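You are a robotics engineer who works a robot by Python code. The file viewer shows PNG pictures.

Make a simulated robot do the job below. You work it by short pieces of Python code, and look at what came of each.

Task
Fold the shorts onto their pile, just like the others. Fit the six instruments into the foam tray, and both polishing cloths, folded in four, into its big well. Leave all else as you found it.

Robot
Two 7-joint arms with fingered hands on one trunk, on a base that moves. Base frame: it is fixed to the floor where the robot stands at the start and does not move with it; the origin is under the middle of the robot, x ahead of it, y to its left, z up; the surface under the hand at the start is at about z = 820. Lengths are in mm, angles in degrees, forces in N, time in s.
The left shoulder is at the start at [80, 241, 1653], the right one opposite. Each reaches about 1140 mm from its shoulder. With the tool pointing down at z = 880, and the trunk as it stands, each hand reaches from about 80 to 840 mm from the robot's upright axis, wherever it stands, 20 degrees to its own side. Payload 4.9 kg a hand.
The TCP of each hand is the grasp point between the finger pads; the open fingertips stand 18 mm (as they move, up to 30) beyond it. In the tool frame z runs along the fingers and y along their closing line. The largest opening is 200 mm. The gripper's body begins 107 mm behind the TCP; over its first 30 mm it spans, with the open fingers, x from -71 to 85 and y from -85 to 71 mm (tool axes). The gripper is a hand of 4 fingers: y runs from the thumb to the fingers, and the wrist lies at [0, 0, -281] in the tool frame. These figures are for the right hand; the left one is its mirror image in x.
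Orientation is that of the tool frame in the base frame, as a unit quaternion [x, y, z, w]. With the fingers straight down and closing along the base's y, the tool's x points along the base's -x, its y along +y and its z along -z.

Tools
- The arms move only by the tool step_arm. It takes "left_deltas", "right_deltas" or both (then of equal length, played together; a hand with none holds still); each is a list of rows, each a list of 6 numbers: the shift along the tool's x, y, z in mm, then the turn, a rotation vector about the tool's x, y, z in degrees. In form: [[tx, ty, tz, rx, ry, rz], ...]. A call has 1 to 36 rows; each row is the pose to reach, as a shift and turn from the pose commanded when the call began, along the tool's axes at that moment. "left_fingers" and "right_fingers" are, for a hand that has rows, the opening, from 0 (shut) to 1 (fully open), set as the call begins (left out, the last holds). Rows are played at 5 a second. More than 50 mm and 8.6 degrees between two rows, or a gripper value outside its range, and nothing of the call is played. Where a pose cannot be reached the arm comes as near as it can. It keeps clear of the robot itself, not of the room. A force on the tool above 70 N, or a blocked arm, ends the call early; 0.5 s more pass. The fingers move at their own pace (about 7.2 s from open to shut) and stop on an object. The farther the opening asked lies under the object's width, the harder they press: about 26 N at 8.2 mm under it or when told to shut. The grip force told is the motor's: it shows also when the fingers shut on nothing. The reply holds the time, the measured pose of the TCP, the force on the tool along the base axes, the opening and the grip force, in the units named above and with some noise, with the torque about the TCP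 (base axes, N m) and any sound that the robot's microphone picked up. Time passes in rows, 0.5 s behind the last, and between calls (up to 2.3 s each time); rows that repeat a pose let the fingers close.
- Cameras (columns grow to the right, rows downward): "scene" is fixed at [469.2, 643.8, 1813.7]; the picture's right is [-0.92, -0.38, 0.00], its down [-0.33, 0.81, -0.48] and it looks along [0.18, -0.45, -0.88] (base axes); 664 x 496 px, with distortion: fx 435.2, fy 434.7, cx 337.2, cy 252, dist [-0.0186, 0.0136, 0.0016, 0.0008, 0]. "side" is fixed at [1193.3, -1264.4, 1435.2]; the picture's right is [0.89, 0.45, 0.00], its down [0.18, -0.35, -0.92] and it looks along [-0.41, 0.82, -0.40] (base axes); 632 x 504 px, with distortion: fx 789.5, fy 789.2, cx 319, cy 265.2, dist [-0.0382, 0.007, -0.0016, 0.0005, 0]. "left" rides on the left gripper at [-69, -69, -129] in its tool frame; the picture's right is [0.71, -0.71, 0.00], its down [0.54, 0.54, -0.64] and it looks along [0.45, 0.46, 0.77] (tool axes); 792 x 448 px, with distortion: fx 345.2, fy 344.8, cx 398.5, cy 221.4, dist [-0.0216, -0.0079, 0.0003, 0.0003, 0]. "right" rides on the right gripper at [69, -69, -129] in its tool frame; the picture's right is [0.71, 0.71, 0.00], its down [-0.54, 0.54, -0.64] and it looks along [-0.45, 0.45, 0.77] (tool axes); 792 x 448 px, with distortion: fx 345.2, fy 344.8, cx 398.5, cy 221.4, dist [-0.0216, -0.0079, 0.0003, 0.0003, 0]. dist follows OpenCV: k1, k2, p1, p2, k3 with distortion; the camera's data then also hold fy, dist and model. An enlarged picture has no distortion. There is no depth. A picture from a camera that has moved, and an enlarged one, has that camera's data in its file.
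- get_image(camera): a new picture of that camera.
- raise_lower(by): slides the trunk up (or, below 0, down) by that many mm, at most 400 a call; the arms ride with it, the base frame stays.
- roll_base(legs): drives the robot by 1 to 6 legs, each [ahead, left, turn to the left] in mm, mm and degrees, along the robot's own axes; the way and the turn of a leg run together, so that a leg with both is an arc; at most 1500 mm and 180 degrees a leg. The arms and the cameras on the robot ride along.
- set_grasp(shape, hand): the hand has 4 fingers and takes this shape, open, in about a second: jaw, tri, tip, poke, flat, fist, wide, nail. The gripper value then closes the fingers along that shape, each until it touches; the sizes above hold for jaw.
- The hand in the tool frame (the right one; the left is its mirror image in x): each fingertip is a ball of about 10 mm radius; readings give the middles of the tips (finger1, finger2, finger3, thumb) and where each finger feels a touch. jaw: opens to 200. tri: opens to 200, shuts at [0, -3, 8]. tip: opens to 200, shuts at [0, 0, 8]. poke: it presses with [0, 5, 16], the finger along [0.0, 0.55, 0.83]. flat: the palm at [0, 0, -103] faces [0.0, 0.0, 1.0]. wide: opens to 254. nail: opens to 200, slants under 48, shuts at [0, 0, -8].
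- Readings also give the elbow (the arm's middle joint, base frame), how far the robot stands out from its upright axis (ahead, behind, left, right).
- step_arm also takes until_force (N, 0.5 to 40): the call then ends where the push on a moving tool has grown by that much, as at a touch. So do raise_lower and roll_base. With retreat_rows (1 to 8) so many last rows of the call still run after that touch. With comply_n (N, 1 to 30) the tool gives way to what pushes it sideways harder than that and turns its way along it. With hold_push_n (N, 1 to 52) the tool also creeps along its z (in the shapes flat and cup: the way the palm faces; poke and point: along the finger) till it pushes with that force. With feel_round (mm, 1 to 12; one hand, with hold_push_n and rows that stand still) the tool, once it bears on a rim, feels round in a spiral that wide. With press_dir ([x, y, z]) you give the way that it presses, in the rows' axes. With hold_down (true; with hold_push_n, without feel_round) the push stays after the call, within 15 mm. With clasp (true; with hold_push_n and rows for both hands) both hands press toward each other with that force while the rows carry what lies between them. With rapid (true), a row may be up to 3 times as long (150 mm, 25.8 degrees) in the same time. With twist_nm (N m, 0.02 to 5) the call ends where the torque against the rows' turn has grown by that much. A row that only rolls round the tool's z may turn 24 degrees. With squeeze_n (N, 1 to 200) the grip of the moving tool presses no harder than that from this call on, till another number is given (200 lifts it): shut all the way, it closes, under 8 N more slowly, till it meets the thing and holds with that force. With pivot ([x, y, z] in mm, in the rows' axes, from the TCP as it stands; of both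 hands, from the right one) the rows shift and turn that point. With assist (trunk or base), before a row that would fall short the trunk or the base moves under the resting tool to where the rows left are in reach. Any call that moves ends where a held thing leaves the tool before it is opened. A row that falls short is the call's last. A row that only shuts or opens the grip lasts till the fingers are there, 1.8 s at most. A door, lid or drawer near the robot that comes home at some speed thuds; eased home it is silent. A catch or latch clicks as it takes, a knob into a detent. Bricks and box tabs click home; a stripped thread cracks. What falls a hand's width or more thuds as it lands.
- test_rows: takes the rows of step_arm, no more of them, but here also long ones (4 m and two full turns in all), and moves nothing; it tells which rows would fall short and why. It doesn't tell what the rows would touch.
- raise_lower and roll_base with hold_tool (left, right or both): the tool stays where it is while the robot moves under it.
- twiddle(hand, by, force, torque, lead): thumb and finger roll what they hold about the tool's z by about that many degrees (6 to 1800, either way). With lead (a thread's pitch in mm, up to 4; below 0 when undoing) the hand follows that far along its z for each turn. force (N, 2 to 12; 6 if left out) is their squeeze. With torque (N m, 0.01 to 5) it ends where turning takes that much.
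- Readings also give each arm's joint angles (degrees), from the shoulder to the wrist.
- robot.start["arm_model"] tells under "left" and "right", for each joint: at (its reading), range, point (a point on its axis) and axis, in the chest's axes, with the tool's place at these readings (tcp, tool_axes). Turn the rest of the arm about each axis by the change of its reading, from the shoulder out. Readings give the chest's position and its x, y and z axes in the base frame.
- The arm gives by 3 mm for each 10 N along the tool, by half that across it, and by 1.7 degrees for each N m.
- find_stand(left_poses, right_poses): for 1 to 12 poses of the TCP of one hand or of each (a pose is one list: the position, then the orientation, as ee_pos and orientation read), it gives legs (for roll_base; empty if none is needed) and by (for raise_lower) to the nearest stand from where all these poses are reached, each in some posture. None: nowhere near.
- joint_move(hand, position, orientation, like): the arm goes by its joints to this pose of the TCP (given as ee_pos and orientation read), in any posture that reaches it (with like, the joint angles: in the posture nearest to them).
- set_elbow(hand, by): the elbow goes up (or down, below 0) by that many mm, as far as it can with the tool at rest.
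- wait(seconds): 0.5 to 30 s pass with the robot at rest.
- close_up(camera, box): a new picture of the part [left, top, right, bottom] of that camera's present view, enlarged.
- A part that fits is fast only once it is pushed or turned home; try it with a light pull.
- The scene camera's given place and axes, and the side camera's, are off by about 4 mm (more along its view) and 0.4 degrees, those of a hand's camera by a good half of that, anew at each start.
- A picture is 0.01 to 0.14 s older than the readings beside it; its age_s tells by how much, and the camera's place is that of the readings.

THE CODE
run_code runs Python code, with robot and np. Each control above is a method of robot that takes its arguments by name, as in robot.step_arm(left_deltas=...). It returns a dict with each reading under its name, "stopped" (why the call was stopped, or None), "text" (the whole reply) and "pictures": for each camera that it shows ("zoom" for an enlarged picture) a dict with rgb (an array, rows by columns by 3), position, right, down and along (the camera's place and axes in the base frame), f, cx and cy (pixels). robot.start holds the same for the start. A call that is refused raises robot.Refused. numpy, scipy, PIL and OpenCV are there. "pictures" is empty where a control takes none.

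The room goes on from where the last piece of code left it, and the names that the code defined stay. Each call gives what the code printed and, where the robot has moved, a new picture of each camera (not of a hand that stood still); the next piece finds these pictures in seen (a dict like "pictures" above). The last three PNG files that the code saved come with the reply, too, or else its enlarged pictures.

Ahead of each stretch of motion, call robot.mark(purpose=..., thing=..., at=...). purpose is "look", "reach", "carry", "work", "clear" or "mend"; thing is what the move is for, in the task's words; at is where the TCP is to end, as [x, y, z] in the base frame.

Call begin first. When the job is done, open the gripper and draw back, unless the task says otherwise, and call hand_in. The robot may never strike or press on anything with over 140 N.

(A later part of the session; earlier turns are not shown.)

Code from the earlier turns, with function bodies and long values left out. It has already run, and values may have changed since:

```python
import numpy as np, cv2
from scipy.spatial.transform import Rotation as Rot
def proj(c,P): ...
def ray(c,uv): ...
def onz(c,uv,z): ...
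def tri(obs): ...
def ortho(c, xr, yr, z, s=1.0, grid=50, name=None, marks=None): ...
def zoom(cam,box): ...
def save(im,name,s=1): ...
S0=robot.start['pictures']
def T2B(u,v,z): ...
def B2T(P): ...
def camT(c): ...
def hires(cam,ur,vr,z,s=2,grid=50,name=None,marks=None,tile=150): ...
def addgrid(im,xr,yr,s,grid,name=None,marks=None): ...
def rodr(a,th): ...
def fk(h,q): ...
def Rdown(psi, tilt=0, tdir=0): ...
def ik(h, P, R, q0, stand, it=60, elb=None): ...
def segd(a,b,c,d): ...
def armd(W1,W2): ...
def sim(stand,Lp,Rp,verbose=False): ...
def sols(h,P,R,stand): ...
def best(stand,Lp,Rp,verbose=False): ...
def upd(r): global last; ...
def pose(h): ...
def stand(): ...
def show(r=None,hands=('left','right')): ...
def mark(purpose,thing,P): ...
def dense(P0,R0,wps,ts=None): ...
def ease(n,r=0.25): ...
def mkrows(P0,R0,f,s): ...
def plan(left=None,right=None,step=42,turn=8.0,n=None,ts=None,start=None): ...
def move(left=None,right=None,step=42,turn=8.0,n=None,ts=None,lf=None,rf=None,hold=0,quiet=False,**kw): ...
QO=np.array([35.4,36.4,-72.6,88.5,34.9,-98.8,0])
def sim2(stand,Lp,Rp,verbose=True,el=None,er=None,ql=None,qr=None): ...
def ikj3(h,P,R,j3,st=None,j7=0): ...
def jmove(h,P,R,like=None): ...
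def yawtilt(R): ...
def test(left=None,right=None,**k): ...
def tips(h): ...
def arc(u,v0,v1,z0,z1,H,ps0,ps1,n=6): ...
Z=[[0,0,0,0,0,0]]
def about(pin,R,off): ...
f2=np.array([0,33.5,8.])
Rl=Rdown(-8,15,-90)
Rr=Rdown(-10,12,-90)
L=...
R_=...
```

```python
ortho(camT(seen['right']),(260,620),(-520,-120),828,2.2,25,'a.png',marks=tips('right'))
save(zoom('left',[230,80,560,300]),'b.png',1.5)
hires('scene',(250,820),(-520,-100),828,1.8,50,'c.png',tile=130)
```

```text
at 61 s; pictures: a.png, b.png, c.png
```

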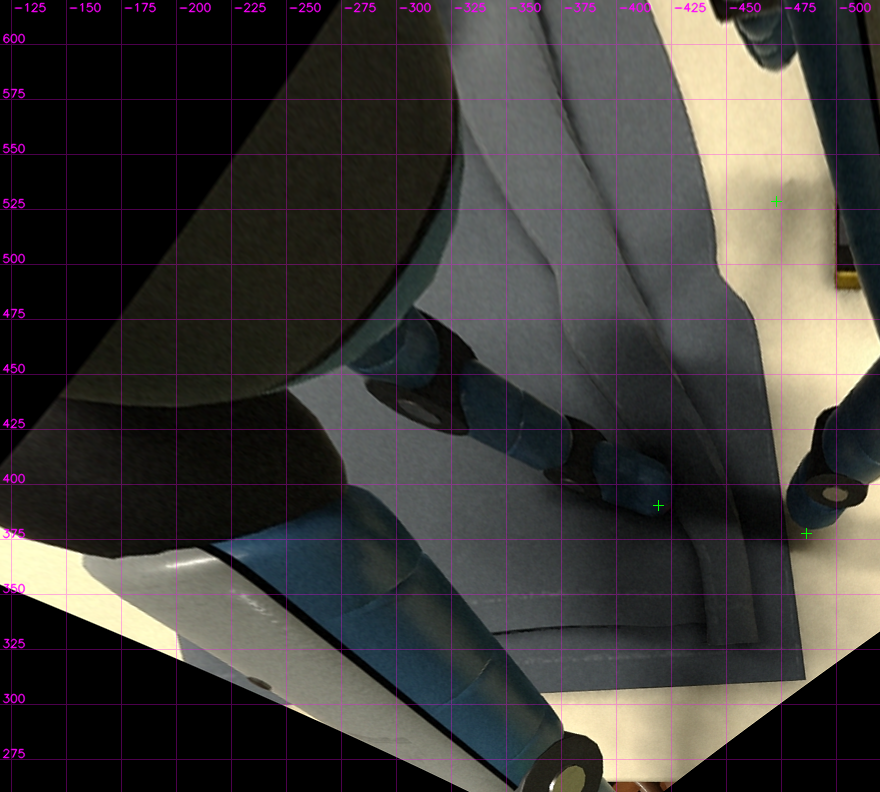

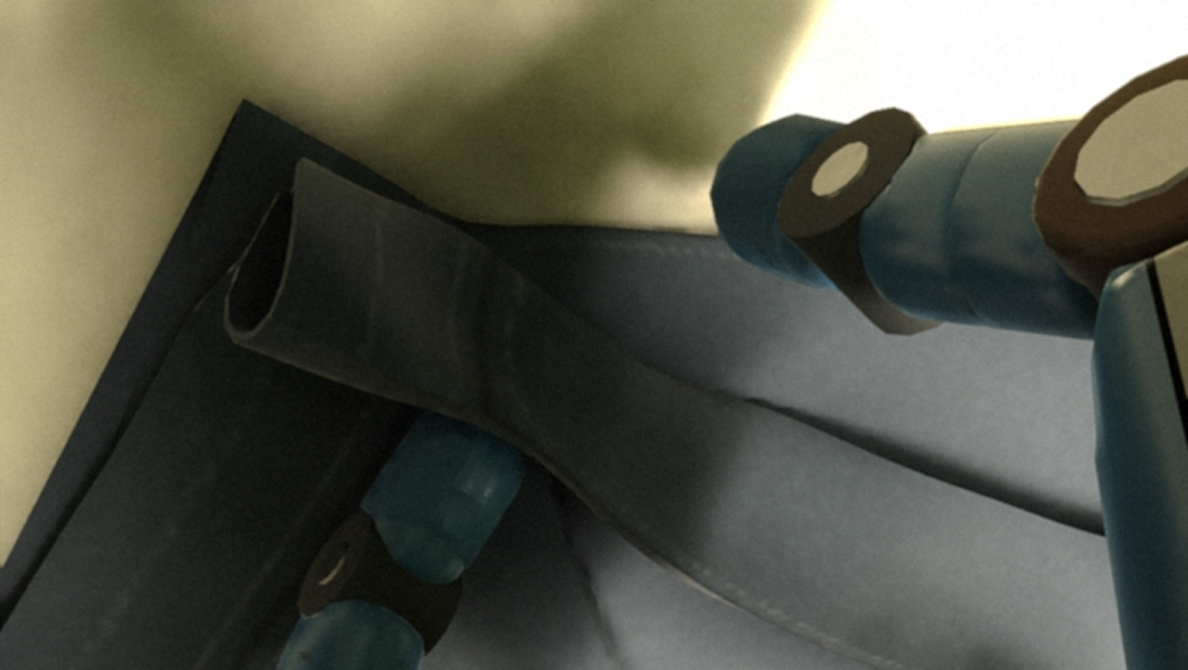

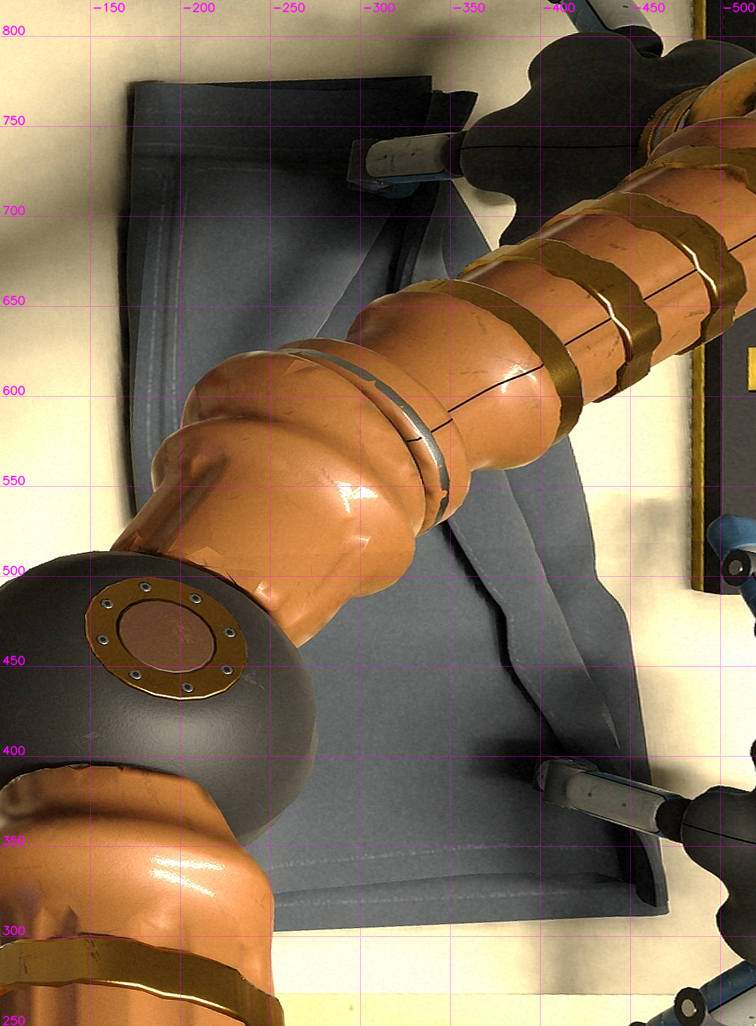

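```python
L=[about([722,-324,852],Rl,f2),about([721,-346,856],Rl,f2),about([720,-390,852],Rl,f2),about([718,-392,900],Rl,f2)]
R_=[about([391,-431,843],Rr,f2),about([392,-452,849],Rr,f2),about([392,-495,847],Rr,f2),about([392,-497,905],Rr,f2)]
move(left=L,right=R_,ts=[0,1,2,3.4,4.4],n=14)
save(zoom('side',[110,170,490,370]),'a.png',1.8)
hires('scene',(250,820),(-520,-100),828,1.8,50,'c.png',tile=130)
```

```text
stopped: None | t 64.5
left [ 714.  -422.2  915.9] (-8.3, 14.8) w 49.4 g 0.0 F [-1.6  0.  -1.4] q [ -9  62 -64  43  60 -72 144] elb [ 495.    5. 1248.]
right [ 385.4 -528.   919.9] (-10.1, 11.8) w 49.8 g 0.0 F [ 0.8  0.1 -1.3] q [  71   82 -120  122   57  -77  -36] elb [  71. -691. 1360.]
stand [   0.9    1.4  -16.  1439.8]
  > left joints allow a turn about the tool's z of: [310.0, -30.0]
  > right joints allow a turn about the tool's z of: [250.0, -150.0]
at 64 s; pictures: scene, right, left, side, a.png, c.png
```

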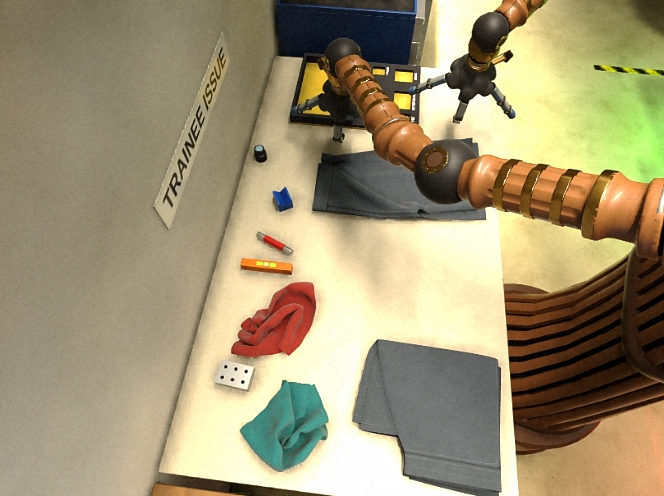

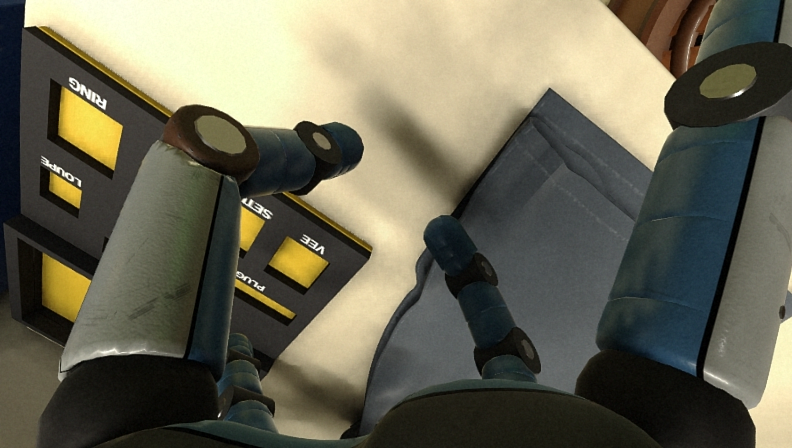

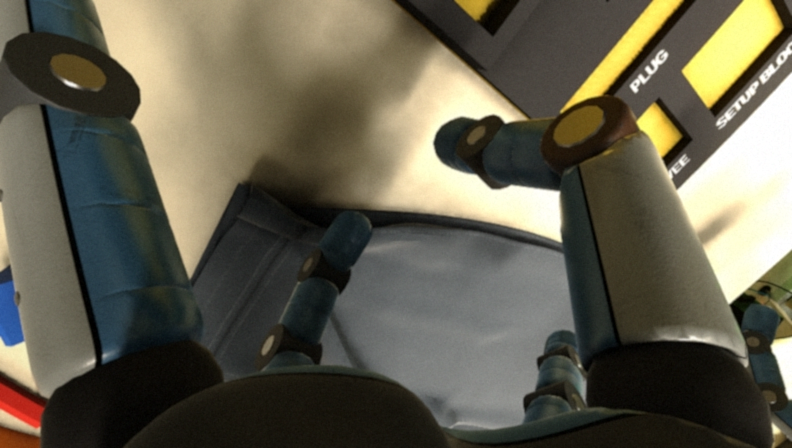

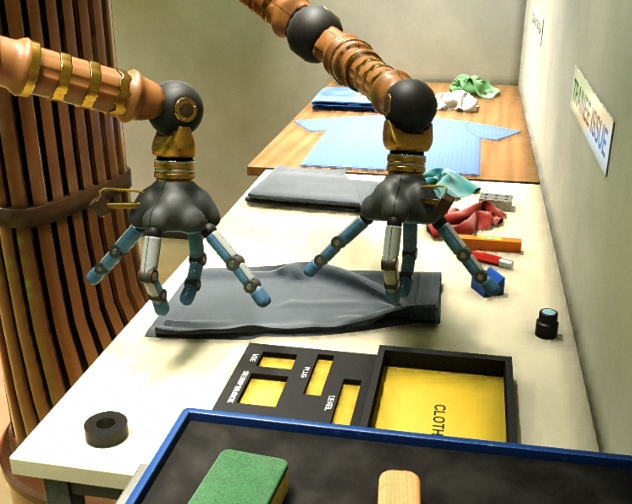

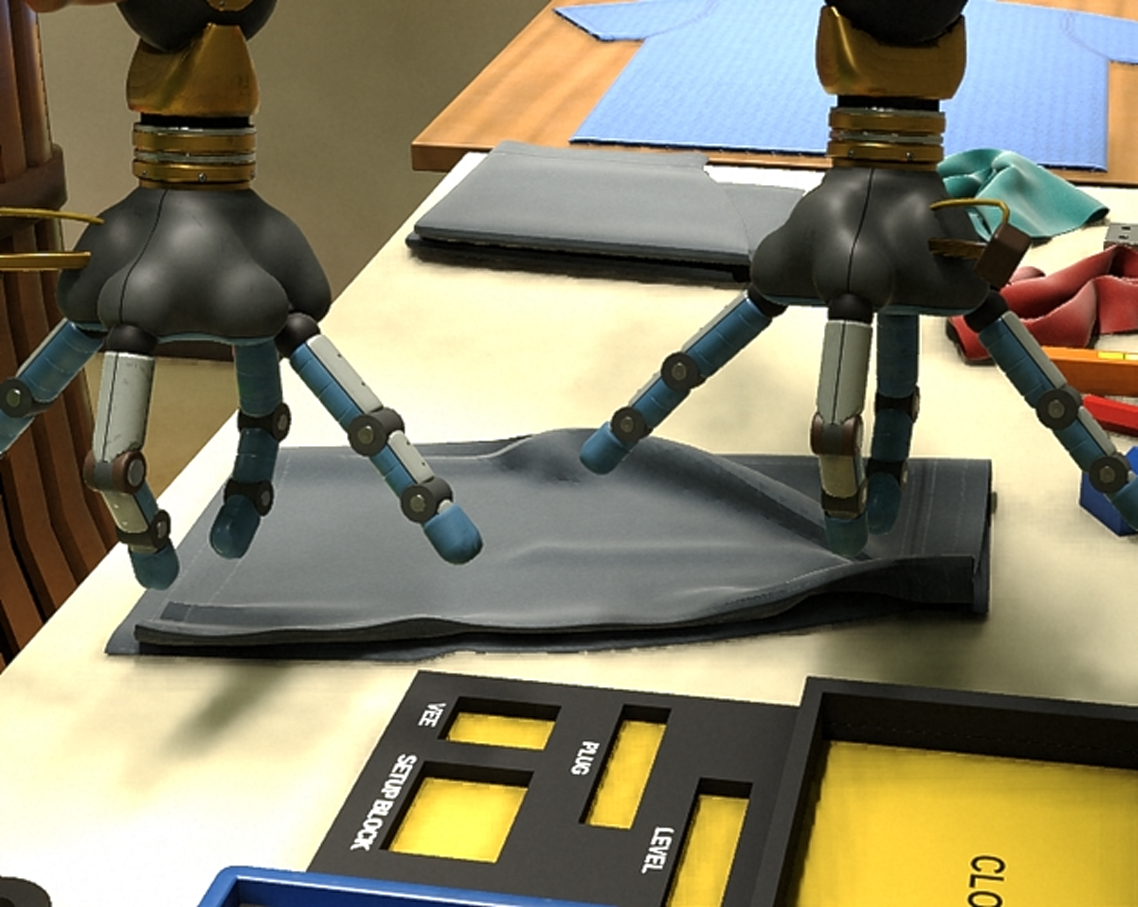

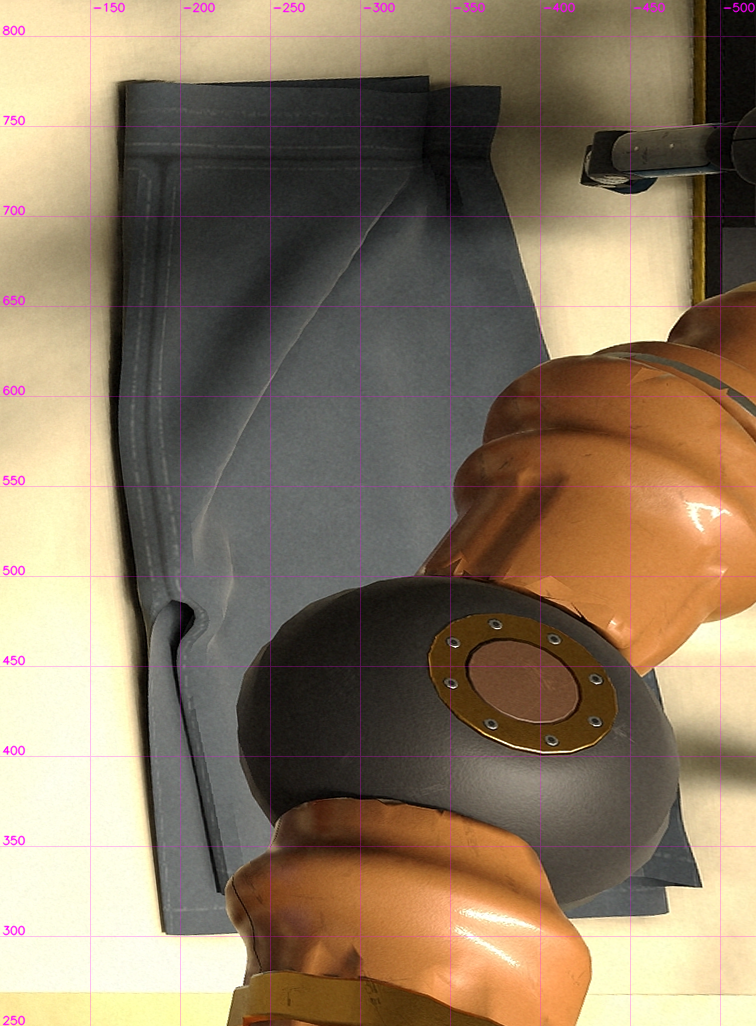

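```python
def gamma(im,g=0.55):
    if isinstance(im,dict): im=im['rgb']
    return (255*(im/255.)**g).astype(np.uint8)
zl=zoom('left',[170,150,400,290]); zr=zoom('right',[400,60,660,280]); zc=zoom('scene',[300,140,380,220]); zs=zoom('side',[360,270,460,340])
save(gamma(zl),'a.png',1.3); save(gamma(zr),'b.png',1.3); save(np.hstack([gamma(zc),gamma(zs)[:496]]),'c.png')
print(zl['rgb'].shape,zr['rgb'].shape,zc['rgb'].shape,zs['rgb'].shape)
```

```text
Traceback (most recent call last):
  File "code29", line 6, in <module>
    save(gamma(zl),'a.png',1.3); save(gamma(zr),'b.png',1.3); save(np.hstack([gamma(zc),gamma(zs)[:496]]),'c.png')
                                                                   ~~~~~~~~~^^^^^^^^^^^^^^^^^^^^^^^^^^^^^
ValueError: all the input array dimensions except for the concatenation axis must match exactly, but along dimension 0, the array at index 0 has size 498 and the array at index 1 has size 496
at 64 s; pictures: a.png, b.png
```

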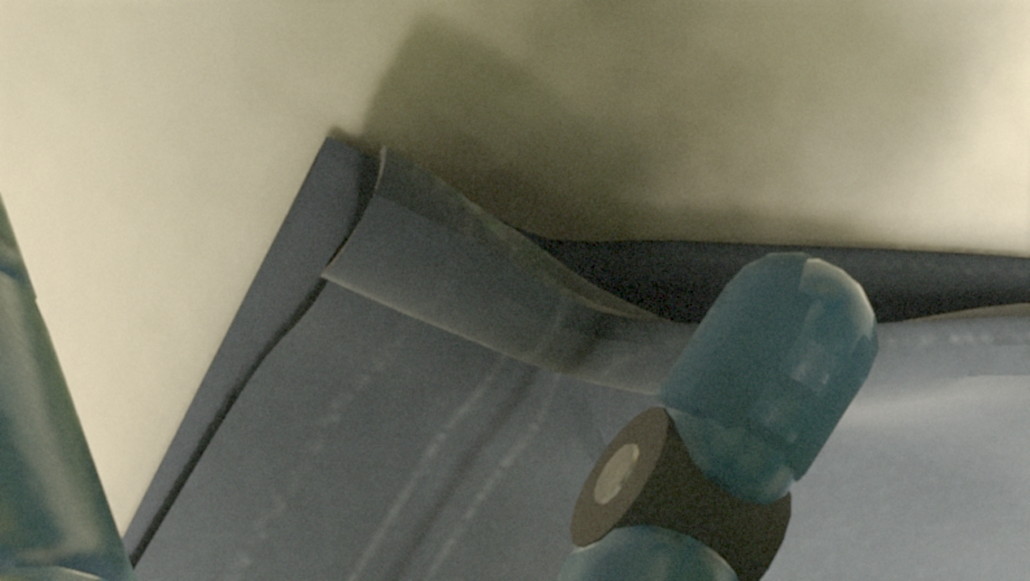

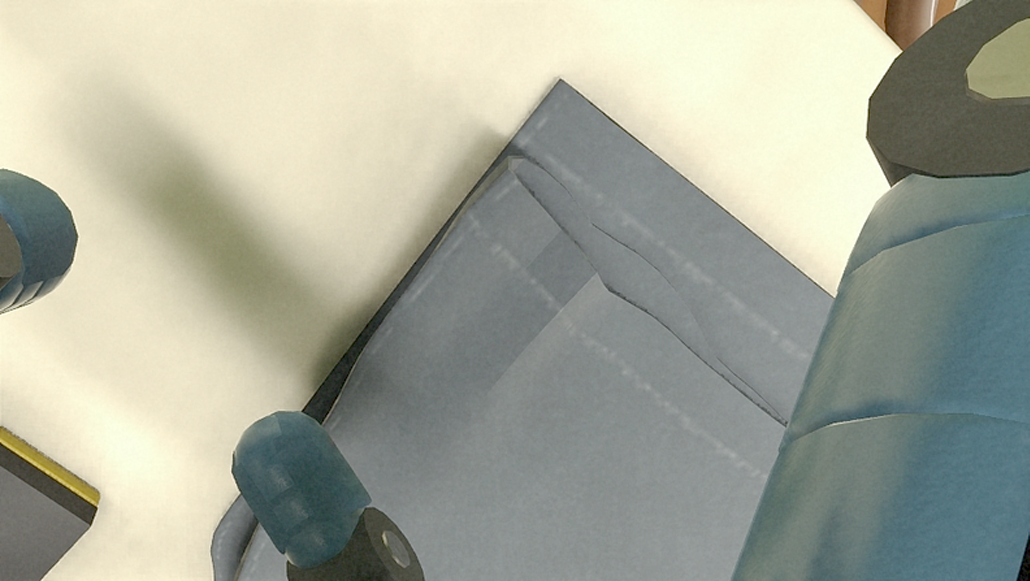

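```python
cc=camT(seen['scene']); zs=camT(zoom('side',[110,170,490,370]))
def scn(u,v,z): return (cc,proj(cc,np.array([u,v,z],float)))
print('waist top',tri([(camT(zl),np.array([322,275])/1.3),scn(772,-378,828),(zs,np.array([972,558])/1.8)]))
print('waist bottom layer',tri([(camT(zl),np.array([328,137])/1.3),scn(778,-338,828),(zs,np.array([988,612])/1.8)]))
print('waistband seam top',tri([(camT(zl),np.array([545,368])/1.3),scn(733,-373,828),(zs,np.array([893,562])/1.8)]))
print('hem top',tri([(camT(zr),np.array([510,158])/1.3),scn(327,-490,828),(zs,np.array([137,628])/1.8)]))
print('hem bottom',tri([(camT(zr),np.array([561,79])/1.3),scn(313,-471,828),(zs,np.array([106,652])/1.8)]))
save(gamma(zoom('scene',[300,120,500,240]),0.7),'a.png',1.8)
```

```text
waist top (array([ 769.60463947, -349.06077808,  858.3334675 ]), [3.3, 2.8, 2.9])
waist bottom layer (array([ 780.51587811, -346.1854957 ,  819.5378325 ]), [1.3, 1.5, 1.6])
waistband seam top (array([ 730.59661472, -348.57164927,  852.25436573]), [5.4, 2.5, 4.9])
hem top (array([ 329.93764155, -483.27792432,  836.40523019]), [1.8, 1.3, 1.5])
hem bottom (array([ 310.61750223, -482.15966839,  818.8123071 ]), [2.4, 1.8, 1.8])
at 64 s; pictures: a.png
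```

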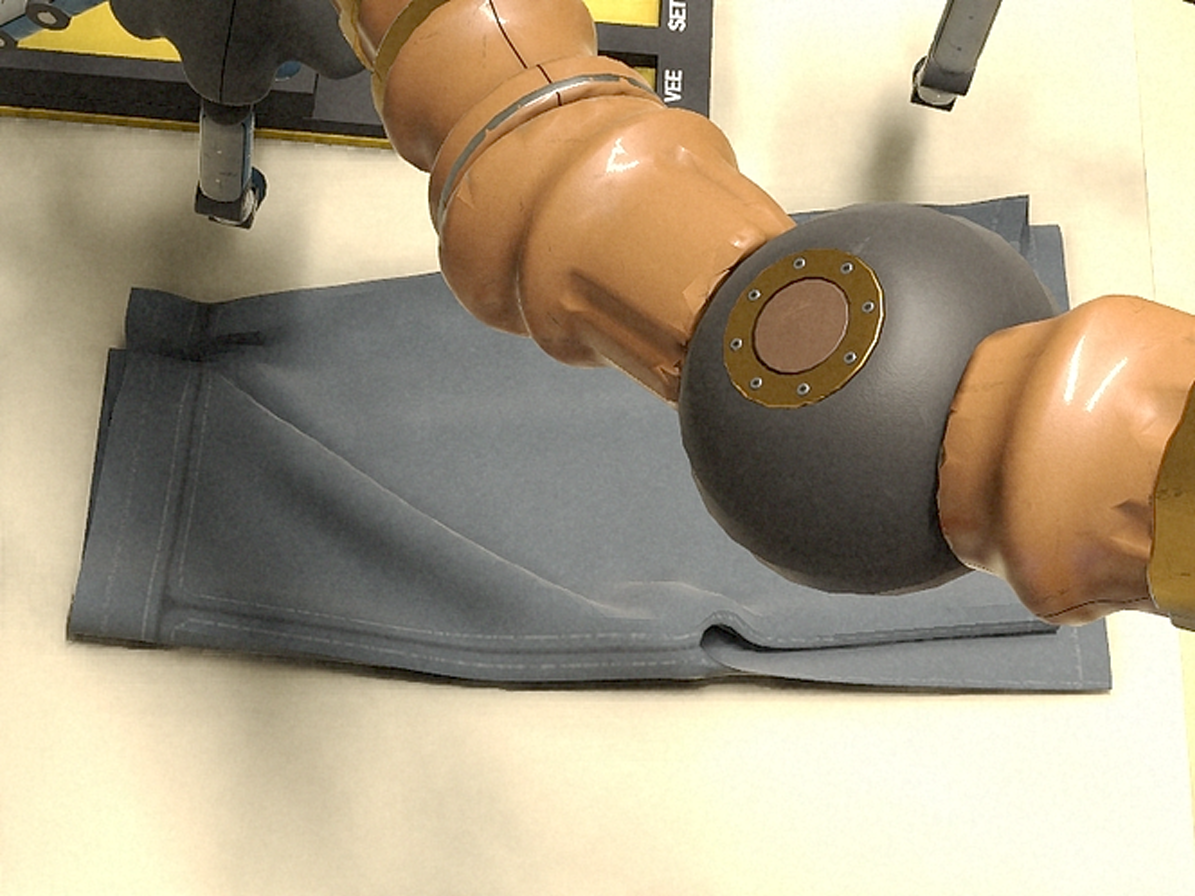

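```python
def Bpath(psl,psr,skew=15):
    Lp=[];Rp=[]
    def add(mid,ang,z,tilt=0,sep=220):
        a=np.radians(ang); d=np.array([-np.sin(a),np.cos(a)])*sep/2
        Lp.append(([mid[0]+d[0],mid[1]+d[1],z],Rdown(psl+skew+ang,tilt,90))); Rp.append(([mid[0]-d[0],mid[1]-d[1],z],Rdown(psr+skew+ang,tilt,90)))
    add((510,-315),0,845); add((510,-315),0,1000); add((510,-280),5,1170); add((530,50),45,1180); add((470,330),75,1180); add((455,480),87,1150); add((455,340),87,1020,20); add((455,210),87,880,45)
    return Lp,Rp
for st in [(100,50,10,1650),(60,60,15,1650),(100,0,20,1620),(80,50,0,1650)]:
  for psl,psr,j7l,j7r in [(90,-90,-100,-60)]:
    print(st,psl,psr); Lp,Rp=Bpath(psl,psr)
    ql=QO.copy(); ql[6]=j7l; qr=QO.copy(); qr[6]=j7r
    sim2(st,Lp,Rp,ql=ql,qr=qr)
```

```text
(100, 50, 10, 1650) 90 -90
[-35  39 -72  48  40 -68 -91] 0 [ 385.  145. 1310.] | [  97   65 -143   93   50  -46   20] 0 [ 263. -562. 1430.] 220
[-20  51 -90  76  52 -81 -76] 0 [ 472.  198. 1370.] | [  98   82 -140  115   55  -51   28] 0 [ 263. -610. 1557.] 220
[ -14   74 -101   98   73  -81  -56] 0 [ 563.  233. 1525.] | [  99   97 -128  133   68  -58   28] 0 [ 261. -619. 1680.] 220
[  26   78 -116  135   64  -81  -17] 0 [ 509.  530. 1545.] | [  51   79 -112  128   67  -80   30] 0 [ 573. -432. 1548.] 220
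[  73   83 -129  145   52  -79  -16] 59 [ 219.  735. 1567.] | [   6   76 -101   99   74  -81   16] 0 [ 648. -100. 1535.] 202
[  90   90 -133  143   54  -66  -28] 0 [  85.  747. 1622.] | [-19  71 -91  66  73 -81  -6] 0 [ 572.   66. 1504.] 220
[  50   67 -145  132   34  -92   17] 20 [ 357.  633. 1442.] | [ 18  41 -93  94  42 -71 -15] 0 [ 515. -173. 1311.] 204
[  -4   51 -138   89   59  -95   34] 0 [ 467.  311. 1346.] | [  64   30 -122   85   63  -35  -64] 0 [ 368. -316. 1251.] 198
(60, 60, 15, 1650) 90 -90
[ -51   46  -66   26   49  -60 -102] 0 [ 325.   89. 1353.] | [ 100   66 -142   90   54  -44   17] 0 [ 262. -542. 1437.] 220
[-29  53 -84  65  54 -79 -84] 0 [ 412.  185. 1383.] | [ 100   84 -140  111   60  -48   25] 0 [ 262. -589. 1570.] 220
[-20  74 -98  88  74 -82 -65] 0 [ 498.  238. 1521.] | [ 102   99 -128  129   72  -55   25] 0 [ 256. -595. 1697.] 220
[  20   78 -111  127   68  -81  -25] 0 [ 451.  534. 1544.] | [  59   79 -112  126   68  -79   26] 0 [ 540. -427. 1552.] 220
[  62   81 -122  144   58  -80  -17] 0 [ 210.  732. 1556.] | [  14   76 -102  100   74  -81   13] 0 [ 631. -103. 1535.] 220
[  81   83 -125  138   58  -73  -29] 0 [  64.  756. 1573.] | [-10  71 -92  69  73 -81  -7] 0 [ 564.   66. 1504.] 220
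[  41   67 -139  127   40  -91   13] 0 [ 324.  629. 1450.] | [ 27  41 -94  94  43 -71 -19] 0 [ 493. -170. 1311.] 219
[  -7   51 -132   83   57  -97   25] 0 [ 405.  329. 1346.] | [  70   30 -120   84   67  -36  -69] 0 [ 350. -302. 1255.] 193
(100, 0, 20, 1620) 90 -90
[-32  39 -78  58  40 -73 -93] 0 [ 367.  153. 1280.] | [ 105   70 -145  103   44  -46   32] 50 [ 317. -604. 1437.] 215
[-22  56 -95  81  57 -81 -77] 0 [ 459.  198. 1368.] | [ 105   89 -145  124   50  -48   40] 7 [ 320. -641. 1579.] 219
[ -17   78 -101  101   76  -82  -60] 0 [ 530.  237. 1521.] | [ 105  107 -133  141   66  -50   38] 1 [ 325. -630. 1727.] 220
[  24   82 -112  134   69  -81  -27] 0 [ 435.  534. 1542.] | [  57   82 -112  133   70  -80   39] 0 [ 634. -433. 1548.] 220
[  68   85 -119  145   63  -79  -28] 11 [ 144.  696. 1559.] | [  11   79 -101  100   77  -82   21] 0 [ 684.  -93. 1529.] 216
[  84   87 -121  137   64  -72  -40] 0 [  17.  695. 1575.] | [-12  74 -91  67  76 -82  -2] 0 [ 598.   66. 1495.] 220
[  48   71 -141  133   37  -92    5] 0 [ 272.  626. 1443.] | [ 23  45 -95  97  43 -72  -6] 0 [ 573. -176. 1302.] 220
[  -5   56 -140   95   57  -97   30] 0 [ 441.  321. 1345.] | [  67   37 -127   92   52  -28  -41] 0 [ 452. -356. 1247.] 213
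(80, 50, 0, 1650) 90 -90
[-21  36 -74  55  37 -70 -88] 0 [ 400.  157. 1295.] | [  90   55 -130   89   48  -58   10] 0 [ 195. -539. 1370.] 220
[ -8  50 -93  80  51 -82 -73] 0 [ 494.  201. 1365.] | [  89   72 -129  110   56  -63   21] 0 [ 199. -607. 1486.] 220
[  -3   75 -103  102   73  -81  -52] 0 [ 587.  228. 1526.] | [  87   86 -118  127   69  -71   25] 0 [ 219. -633. 1600.] 220
[  37   79 -118  138   62  -81  -14] 0 [ 528.  527. 1545.] | [  38   77 -108  118   70  -81   24] 0 [ 527. -426. 1542.] 220
[  85   87 -134  145   49  -75  -15] 85 [ 232.  732. 1600.] | [ -6  75 -98  89  75 -82   7] 0 [ 585. -107. 1531.] 200
[  98   97 -139  144   51  -58  -24] 0 [ 123.  738. 1674.] | [-33  70 -86  52  72 -81 -16] 0 [ 494.   72. 1505.] 219
[  64   66 -145  134   30  -94   16] 54 [ 355.  636. 1439.] | [  3  43 -86  84  47 -68 -22] 0 [ 470. -163. 1327.] 177
[   6   51 -140   91   60  -95   37] 0 [ 489.  301. 1345.] | [ 49  12 -91  76  56 -53 -82] 0 [ 254. -234. 1214.] 154
at 64 s; pictures: none, as the robot has not moved
```

```python
Lp,Rp=Bpath(90,-90)
for s3 in [(50,50,8),(40,30,10)]:
    ql=QO.copy(); ql[6]=-100; qr=QO.copy(); qr[6]=20
    print(s3); sim2(s3+(1440,),[([420,-60,950],Rdown(105))]*3+Lp[:1],[([748,-349,853],Rdown(0)),([752,-240,990],Rdown(0,20,90)),([756,-330,850],Rdown(0,55,90))]+Rp[:1],ql=ql,qr=qr)
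    sim2(s3+(1760,),Lp[2:],Rp[2:],ql=ql,qr=qr)
Lp,Rp=Bpath(-90,-90)
ql=QO.copy(); ql[6]=80
sim2((50,50,8,1440),Lp[:1],Rp[:1],ql=ql,qr=qr);sim2((50,50,8,1760),Lp[2:],Rp[2:],ql=ql,qr=qr)
```

```text
(50, 50, 8)
[   2   74 -108  116   68  -81  -55] 0 [ 524.  334. 1310.] | [  71   62 -100   87   62  -80  -62] 0 [ 376. -509. 1226.] 325
[   2   75 -109  116   68  -80  -55] 0 [ 525.  333. 1314.] | [ 71  70 -94  96  86 -77 -59] 0 [ 387. -532. 1282.] 335
[   2   75 -109  116   68  -80  -55] 0 [ 525.  333. 1314.] | [  65   49  -70   45  100  -91 -111] 0 [ 385. -444. 1156.] 296
[-17  61 -96  77  63 -79 -75] 0 [ 475.  197. 1223.] | [  95   82 -130  115   63  -59   24] 0 [ 220. -614. 1354.] 220
[-11  59 -96  84  60 -82 -69] 0 [ 475.  236. 1528.] | [  92   81 -129  117   61  -62   24] 0 [ 239. -609. 1663.] 220
[  33   64 -119  121   53  -81  -31] 0 [ 415.  532. 1547.] | [  50   64 -113  111   58  -80   17] 0 [ 483. -413. 1552.] 220
[  73   72 -135  135   44  -75  -22] 0 [ 188.  708. 1597.] | [  3  62 -97  83  63 -80   2] 0 [ 552. -103. 1549.] 220
[  88   78 -137  128   47  -64  -30] 0 [  81.  731. 1636.] | [-29  61 -79  42  63 -76 -23] 0 [ 455.   93. 1552.] 215
[  58   55 -145  114   27  -87    3] 7 [ 262.  607. 1478.] | [  7  32 -78  71  40 -62 -34] 0 [ 409. -132. 1388.] 204
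[  25   14 -106   62   -1 -101   -9] 0 [ 199.  318. 1324.] | [  28   15  -68   51   73  -42 -103] 0 [ 299. -186. 1333.] 174
(40, 30, 10)
[   3   75 -108  116   68  -81  -58] 0 [ 503.  339. 1310.] | [  72   62 -100   87   62  -80  -60] 0 [ 382. -520. 1227.] 335
[   3   75 -109  116   68  -80  -58] 0 [ 504.  338. 1314.] | [ 72  69 -94  96  86 -77 -57] 0 [ 393. -542. 1281.] 344
[   3   75 -109  116   68  -80  -58] 0 [ 504.  338. 1314.] | [  67   48  -70   47  100  -90 -109] 0 [ 379. -457. 1150.] 309
[-17  61 -96  77  63 -79 -77] 0 [ 460.  195. 1223.] | [  95   83 -131  116   62  -59   27] 0 [ 232. -628. 1357.] 220
[-11  59 -96  85  60 -82 -71] 0 [ 459.  235. 1529.] | [  92   81 -129  118   61  -62   27] 0 [ 251. -622. 1665.] 220
[  34   64 -118  120   53  -81  -35] 0 [ 385.  528. 1547.] | [  50   64 -112  110   58  -80   18] 0 [ 490. -415. 1552.] 220
[  73   72 -133  133   47  -75  -27] 0 [ 157.  692. 1595.] | [  3  62 -96  80  63 -80   1] 0 [ 547. -103. 1550.] 220
[  87   76 -134  125   50  -65  -35] 0 [  57.  710. 1627.] | [-32  62 -76  34  63 -74 -26] 0 [ 432.  103. 1560.] 212
[  59   55 -144  112   27  -86   -2] 0 [ 225.  597. 1477.] | [  5  33 -76  68  40 -61 -34] 0 [ 412. -132. 1394.] 208
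[  31   11 -105   62  -10 -100  -16] 0 [ 159.  299. 1319.] | [  25   16  -65   49   75  -40 -102] 0 [ 307. -193. 1336.] 178
[-17  55 -87  77  56 -85 102] 0 [ 453.  201. 1187.] | [  95   82 -130  115   63  -59   24] 0 [ 220. -614. 1355.] 220
[-11  54 -90  84  55 -86 109] 0 [ 457.  239. 1501.] | [  92   81 -129  117   61  -62   24] 0 [ 239. -609. 1663.] 220
[  44   46 -112  121   43  -97  135] 0 [ 321.  521. 1441.] | [  50   64 -113  111   58  -80   17] 0 [ 483. -413. 1552.] 220
[  86   61 -132  135   41  -87  145] 0 [ 104.  677. 1516.] | [  3  62 -97  83  63 -80   2] 0 [ 552. -103. 1549.] 220
[  96   70 -133  128   46  -73  141] 0 [  27.  706. 1580.] | [-29  61 -79  42  63 -76 -23] 0 [ 455.   93. 1552.] 215
[  85   41 -145  114   11  -95  158] 9 [ 109.  570. 1401.] | [  7  32 -78  71  40 -62 -34] 0 [ 409. -132. 1388.] 204
[  44    4 -108   62  -21  -99  160] 0 [ 140.  290. 1314.] | [  28   15  -68   51   73  -42 -103] 0 [ 299. -186. 1333.] 174
at 64 s; pictures: none, as the robot has not moved
```

```python
R0cam=camT(seen['right']); L0cam=camT(seen['left'])
def drive(u,v,hd,**k):
    s=stand(); th=np.radians(hd-s[2]); a=np.radians(s[2])+th/2
    d=np.array([u-s[0],v-s[1]]); d=np.array([d@[np.cos(a),np.sin(a)],d@[-np.sin(a),np.cos(a)]])/np.sinc(th/2/np.pi)
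    r=upd(robot.roll_base(legs=[[float(d[0]),float(d[1]),float(np.degrees(th))]],**k)); show(r); return r
L=[([660,-290,960],Rdown(-45,6,-90)),([520,-160,975],Rdown(-95)),([365,-110,965],Rdown(-150))]
t=test(left=L)
if 'short' not in t['text']:
    mark('reach','shorts (second grip)',[440,120,965])
    move(left=L,lf=0.28)
    drive(55,55,12)
```

```text
22 rows; every row is in reach
stopped: None | t 69.8
left [ 365.6 -109.   964.6] (-150.1, 0.4) w 54.7 g 0.0 F [-2.  -1.7 -0.7] q [  30   66 -108  132   60  -93   61] elb [ 542.  270. 1243.]
stand [   0.9    1.4  -16.  1439.2]
  > left joints allow a turn about the tool's z of: [260.0, -130.0]
stopped: None | t 72.0
left [429.3 125.5 964.3] (-122.6, 0.5) w 54.7 g 0.0 F [-2.6 -0.9  1.4] q [  30   66 -108  132   60  -93   61] elb [ 412.  543. 1243.]
right [ 640.3 -236.8  919.6] (17.3, 11.8) w 49.8 g 0.1 F [-0.9  1.4  0.1] q [  70   83 -120  122   57  -77  -36] elb [ 439. -526. 1362.]
stand [  54.5   56.3   11.5 1439.2]
at 72 s; pictures: scene, right, left, side
```

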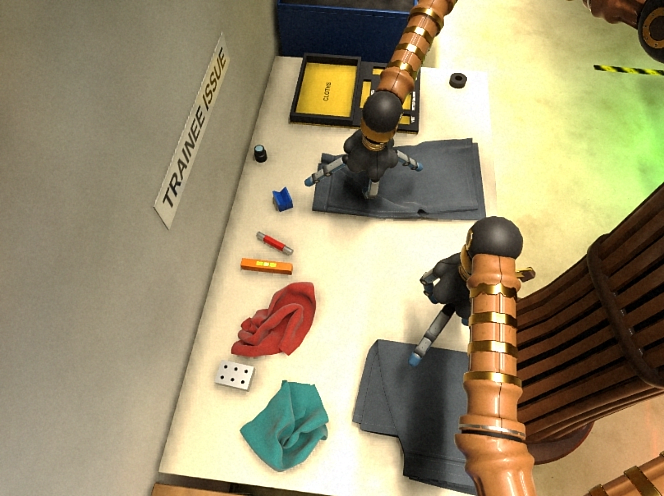

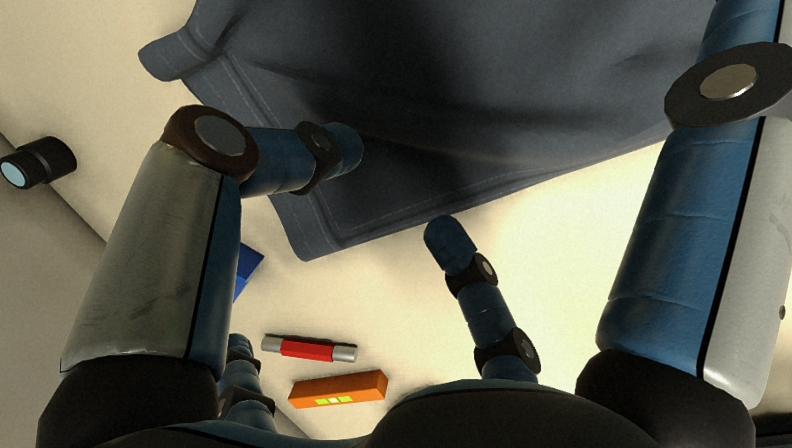

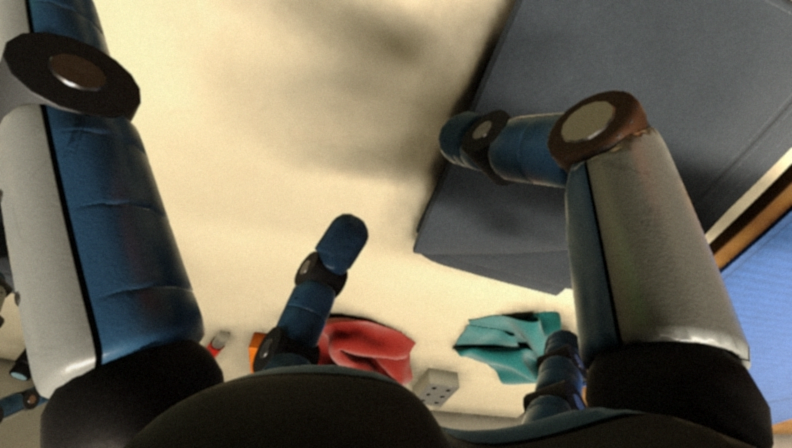

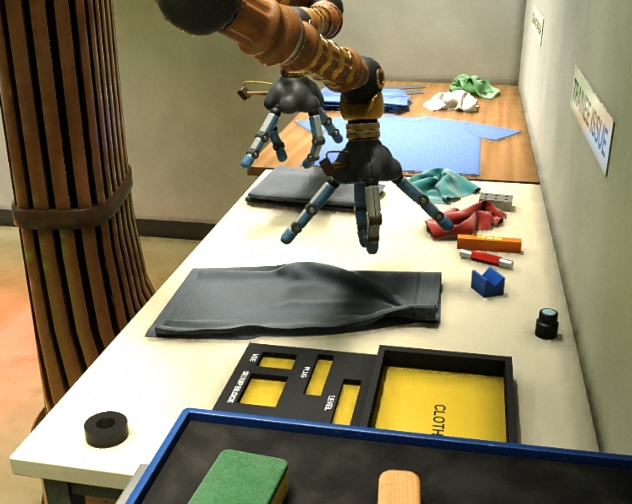

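```python
def overlay(c,pts,g=0.8,rad=10):
    c=camT(c); im=gamma(c,g).copy()
    for p in pts:
        uv=proj(c,p); r=c['f']*rad/np.linalg.norm(np.array(p)-c['position'])
        cv2.circle(im,(int(uv[0]*16),int(uv[1]*16)),int(r*16),(0,255,0),1,cv2.LINE_AA,4)
    return im
def around(cam,P,w=120):
    c=camT(seen[cam]) if cam in seen else camT(robot.get_image(camera=cam)['pictures'][cam]); H,W=c['rgb'].shape[:2]; uv=proj(c,np.array(P,float)); h=w*H/W
    l=np.clip(uv[0]-w/2,0,W-w); t=np.clip(uv[1]-h/2,0,H-h); return zoom(cam,[l,t,l+w,t+h])
tp=np.r_[tips('left'),tips('right')]
a=overlay(around('scene',pose('right')[0],150),tp); b=overlay(around('side',pose('right')[0],220),tp)
save(np.hstack([a[:496],b[:496]]),'a.png')
ortho(camT(seen['right']),(560,1000),(-420,60),822,2.2,25,'b.png')
cr=camT(seen['right'])
print('waist top',tri([(cr,(140,52)),scn(772,-378,828),(zs,np.array([972,558])/1.8)]),tri([(cr,(140,52)),(camT(zl),np.array([322,275])/1.3)]))
```

```text
waist top (array([ 769.31428207, -359.47935682,  857.36251787]), [5.4, 5.6, 3.1]) (array([ 766.40773915, -357.74478361,  868.78777669]), [6.9, 6.9])
at 72 s; pictures: a.png, b.png
```

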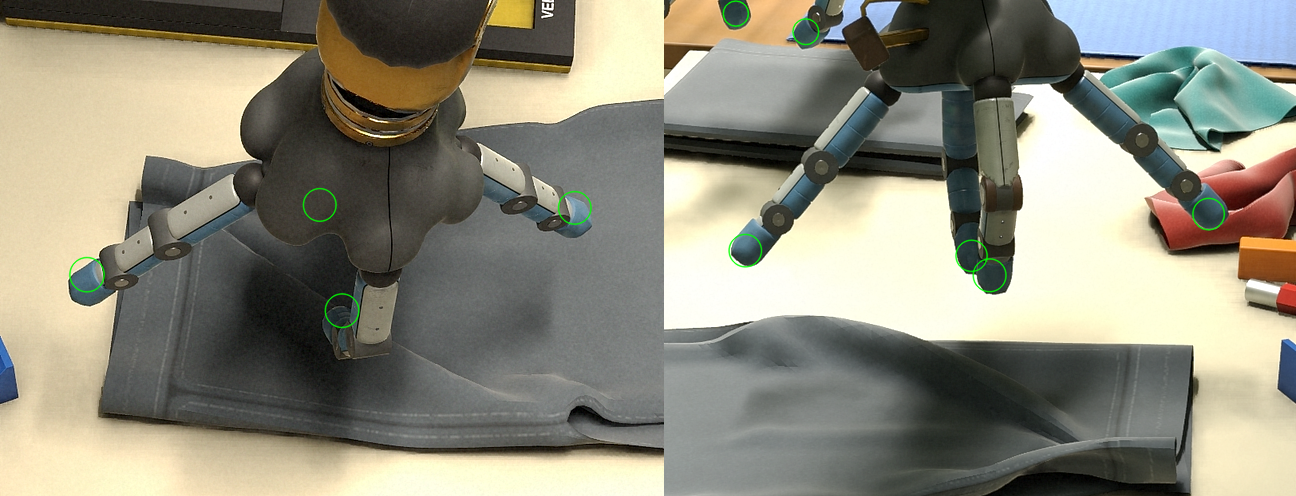

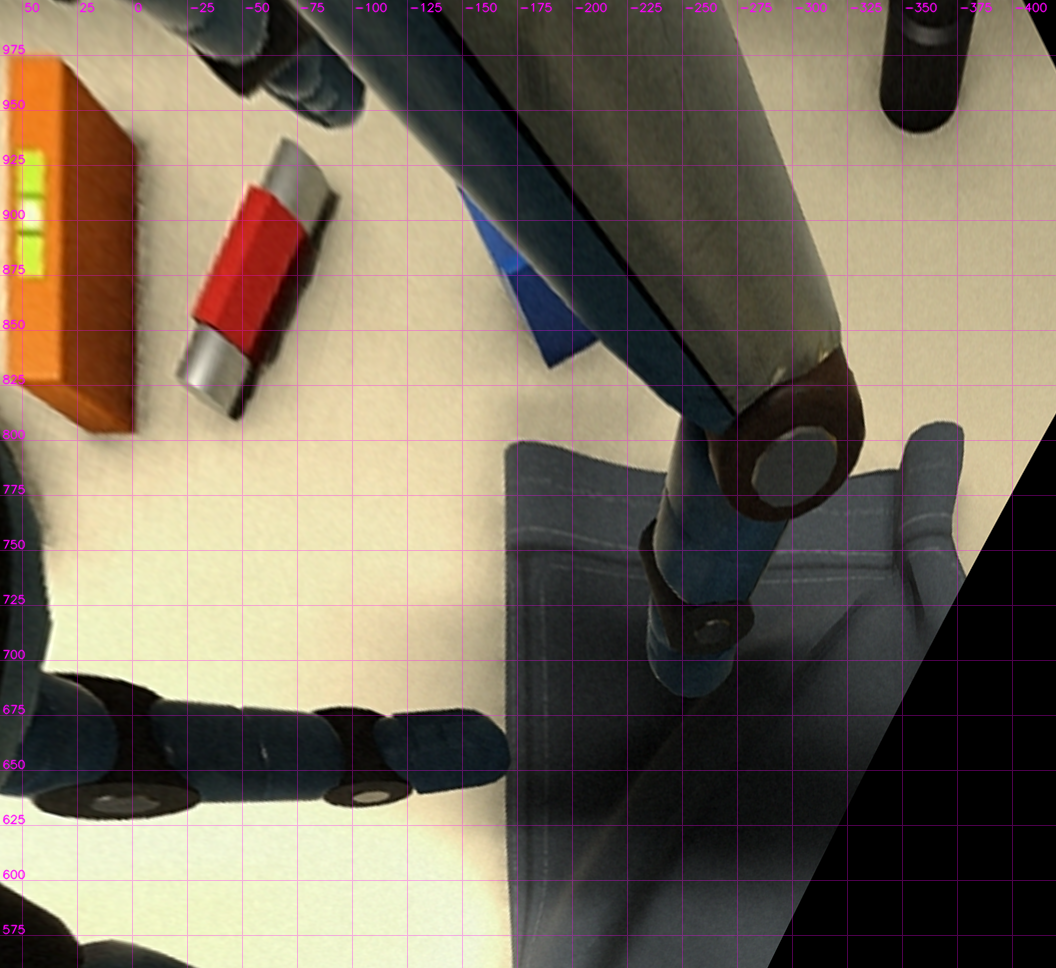

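```python
FIX=dict(t=np.array([2.,-7.,0]),a=0.0)
def camT(c):
    d=dict(c)
    for k in ['position','right','down','along']: d[k]=B2T(c[k])
    p=np.array(c['position'])
    if np.linalg.norm(p-S0['scene']['position'])<1 or np.linalg.norm(p-S0['side']['position'])<1:
        Rz=Rot.from_euler('z',FIX['a'],degrees=True).as_matrix(); o=np.array([550.,-150,0])
        d['position']=Rz@(d['position']-o)+o+FIX['t']
        for k in ['right','down','along']: d[k]=Rz@d[k]
    return d
mark('mend','shorts (waist corner)',[750,-356,853])
move(right=[([725,-335,925],Rdown(5,3,-90)),([750,-356,895],Rdown(0)),([750,-356,853],Rdown(0))],step=25,rf=0.2)
save(gamma(zoom('right',[250,60,560,300]),0.7),'a.png',1.3)
save(gamma(around('side',[750,-356,850],120)),'b.png',1.3)
```

```text
stopped: None | t 75.4
right [ 750.6 -356.2  853.8] (-0.0, 0.2) w 39.1 g 0.1 F [-0.7  1.2  0.3] q [  74   76 -115   90   75  -66  -56] elb [ 415. -530. 1318.]
stand [  54.5   56.3   11.4 1439.5]
  > right joints allow a turn about the tool's z of: [260.0, -110.0]
at 75 s; pictures: scene, right, side, a.png, b.png
```

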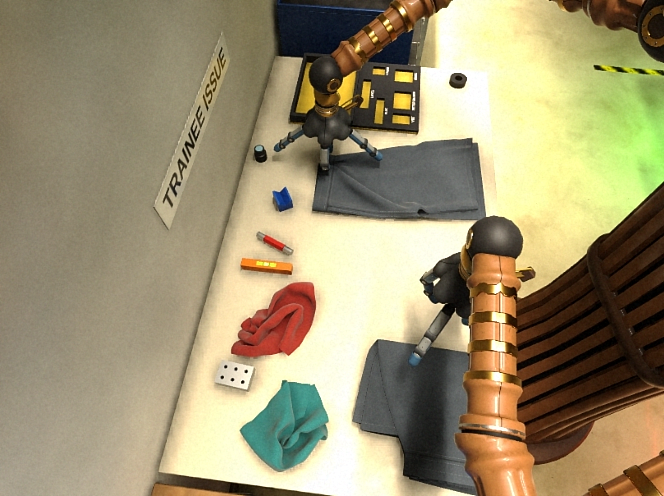

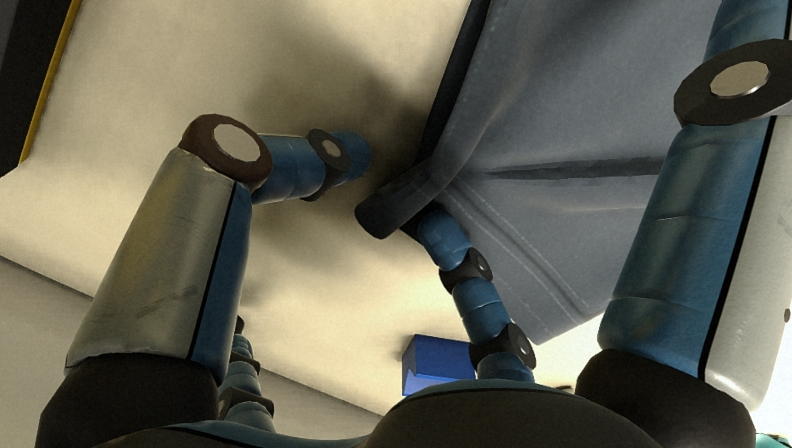

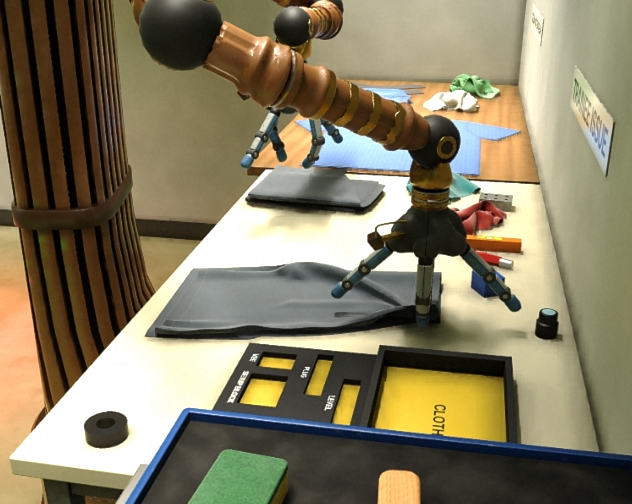

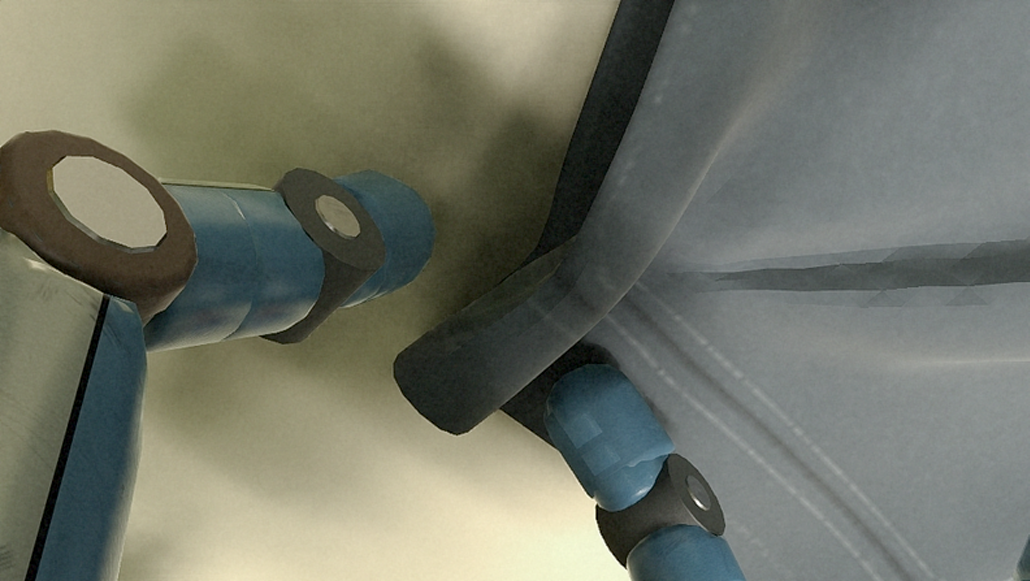

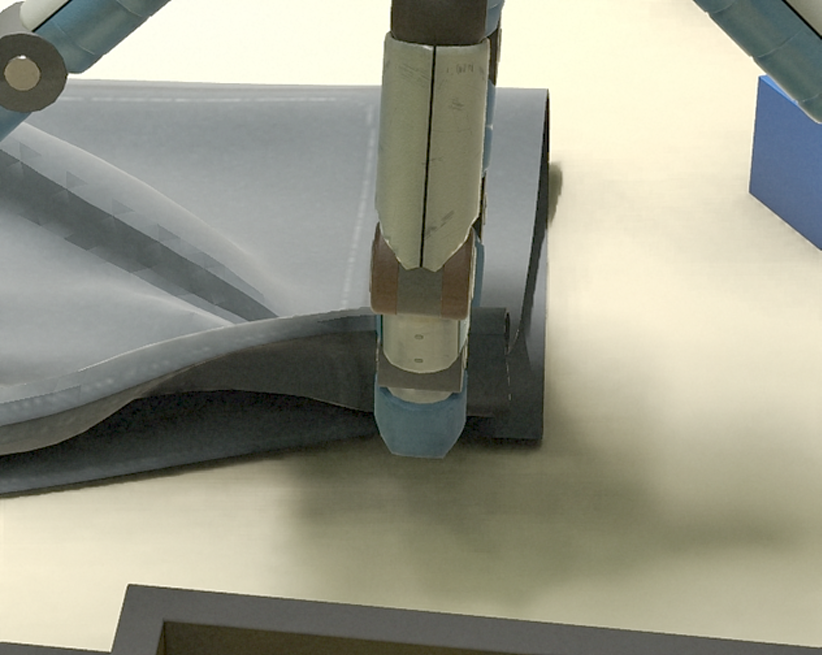

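```python
r=upd(robot.step_arm(right_deltas=Z*8,right_fingers=0)); show(r,('right',))
pin=[0,0,8.]
move(right=[about([748,-335,885],Rdown(0,18,90),pin),about([748,-285,915],Rdown(0,35,90),pin),about([752,-280,900],Rdown(0,40,90),pin),about([760,-325,852],Rdown(0,40,90),pin)],step=16,turn=6)
save(gamma(zoom('scene',[300,120,500,240]),0.7),'a.png',1.6)
save(zoom('side',[110,170,490,370]),'b.png',1.6)
```

```text
stopped: None | t 78.8
right [ 750.5 -356.3  853.9] (-0.0, 0.2) w 0.0 g 25.9 F [-0.7  1.2  0.6] q [  74   76 -115   90   75  -66  -56] elb [ 415. -530. 1318.]
stand [  54.5   56.3   11.4 1439.5]
  > right joints allow a turn about the tool's z of: [260.0, -110.0]
stopped: None | t 83.2
right [ 760.  -329.8  858.3] (0.3, 40.4) w 0.0 g 25.5 F [1.4 2.3 0.6] q [ 79  62 -99  67 108 -72 -98] elb [ 368. -511. 1221.]
stand [  54.5   56.3   11.4 1440.1]
  > right joints allow a turn about the tool's z of: [290.0, -70.0]
at 83 s; pictures: scene, right, side, a.png, b.png
```

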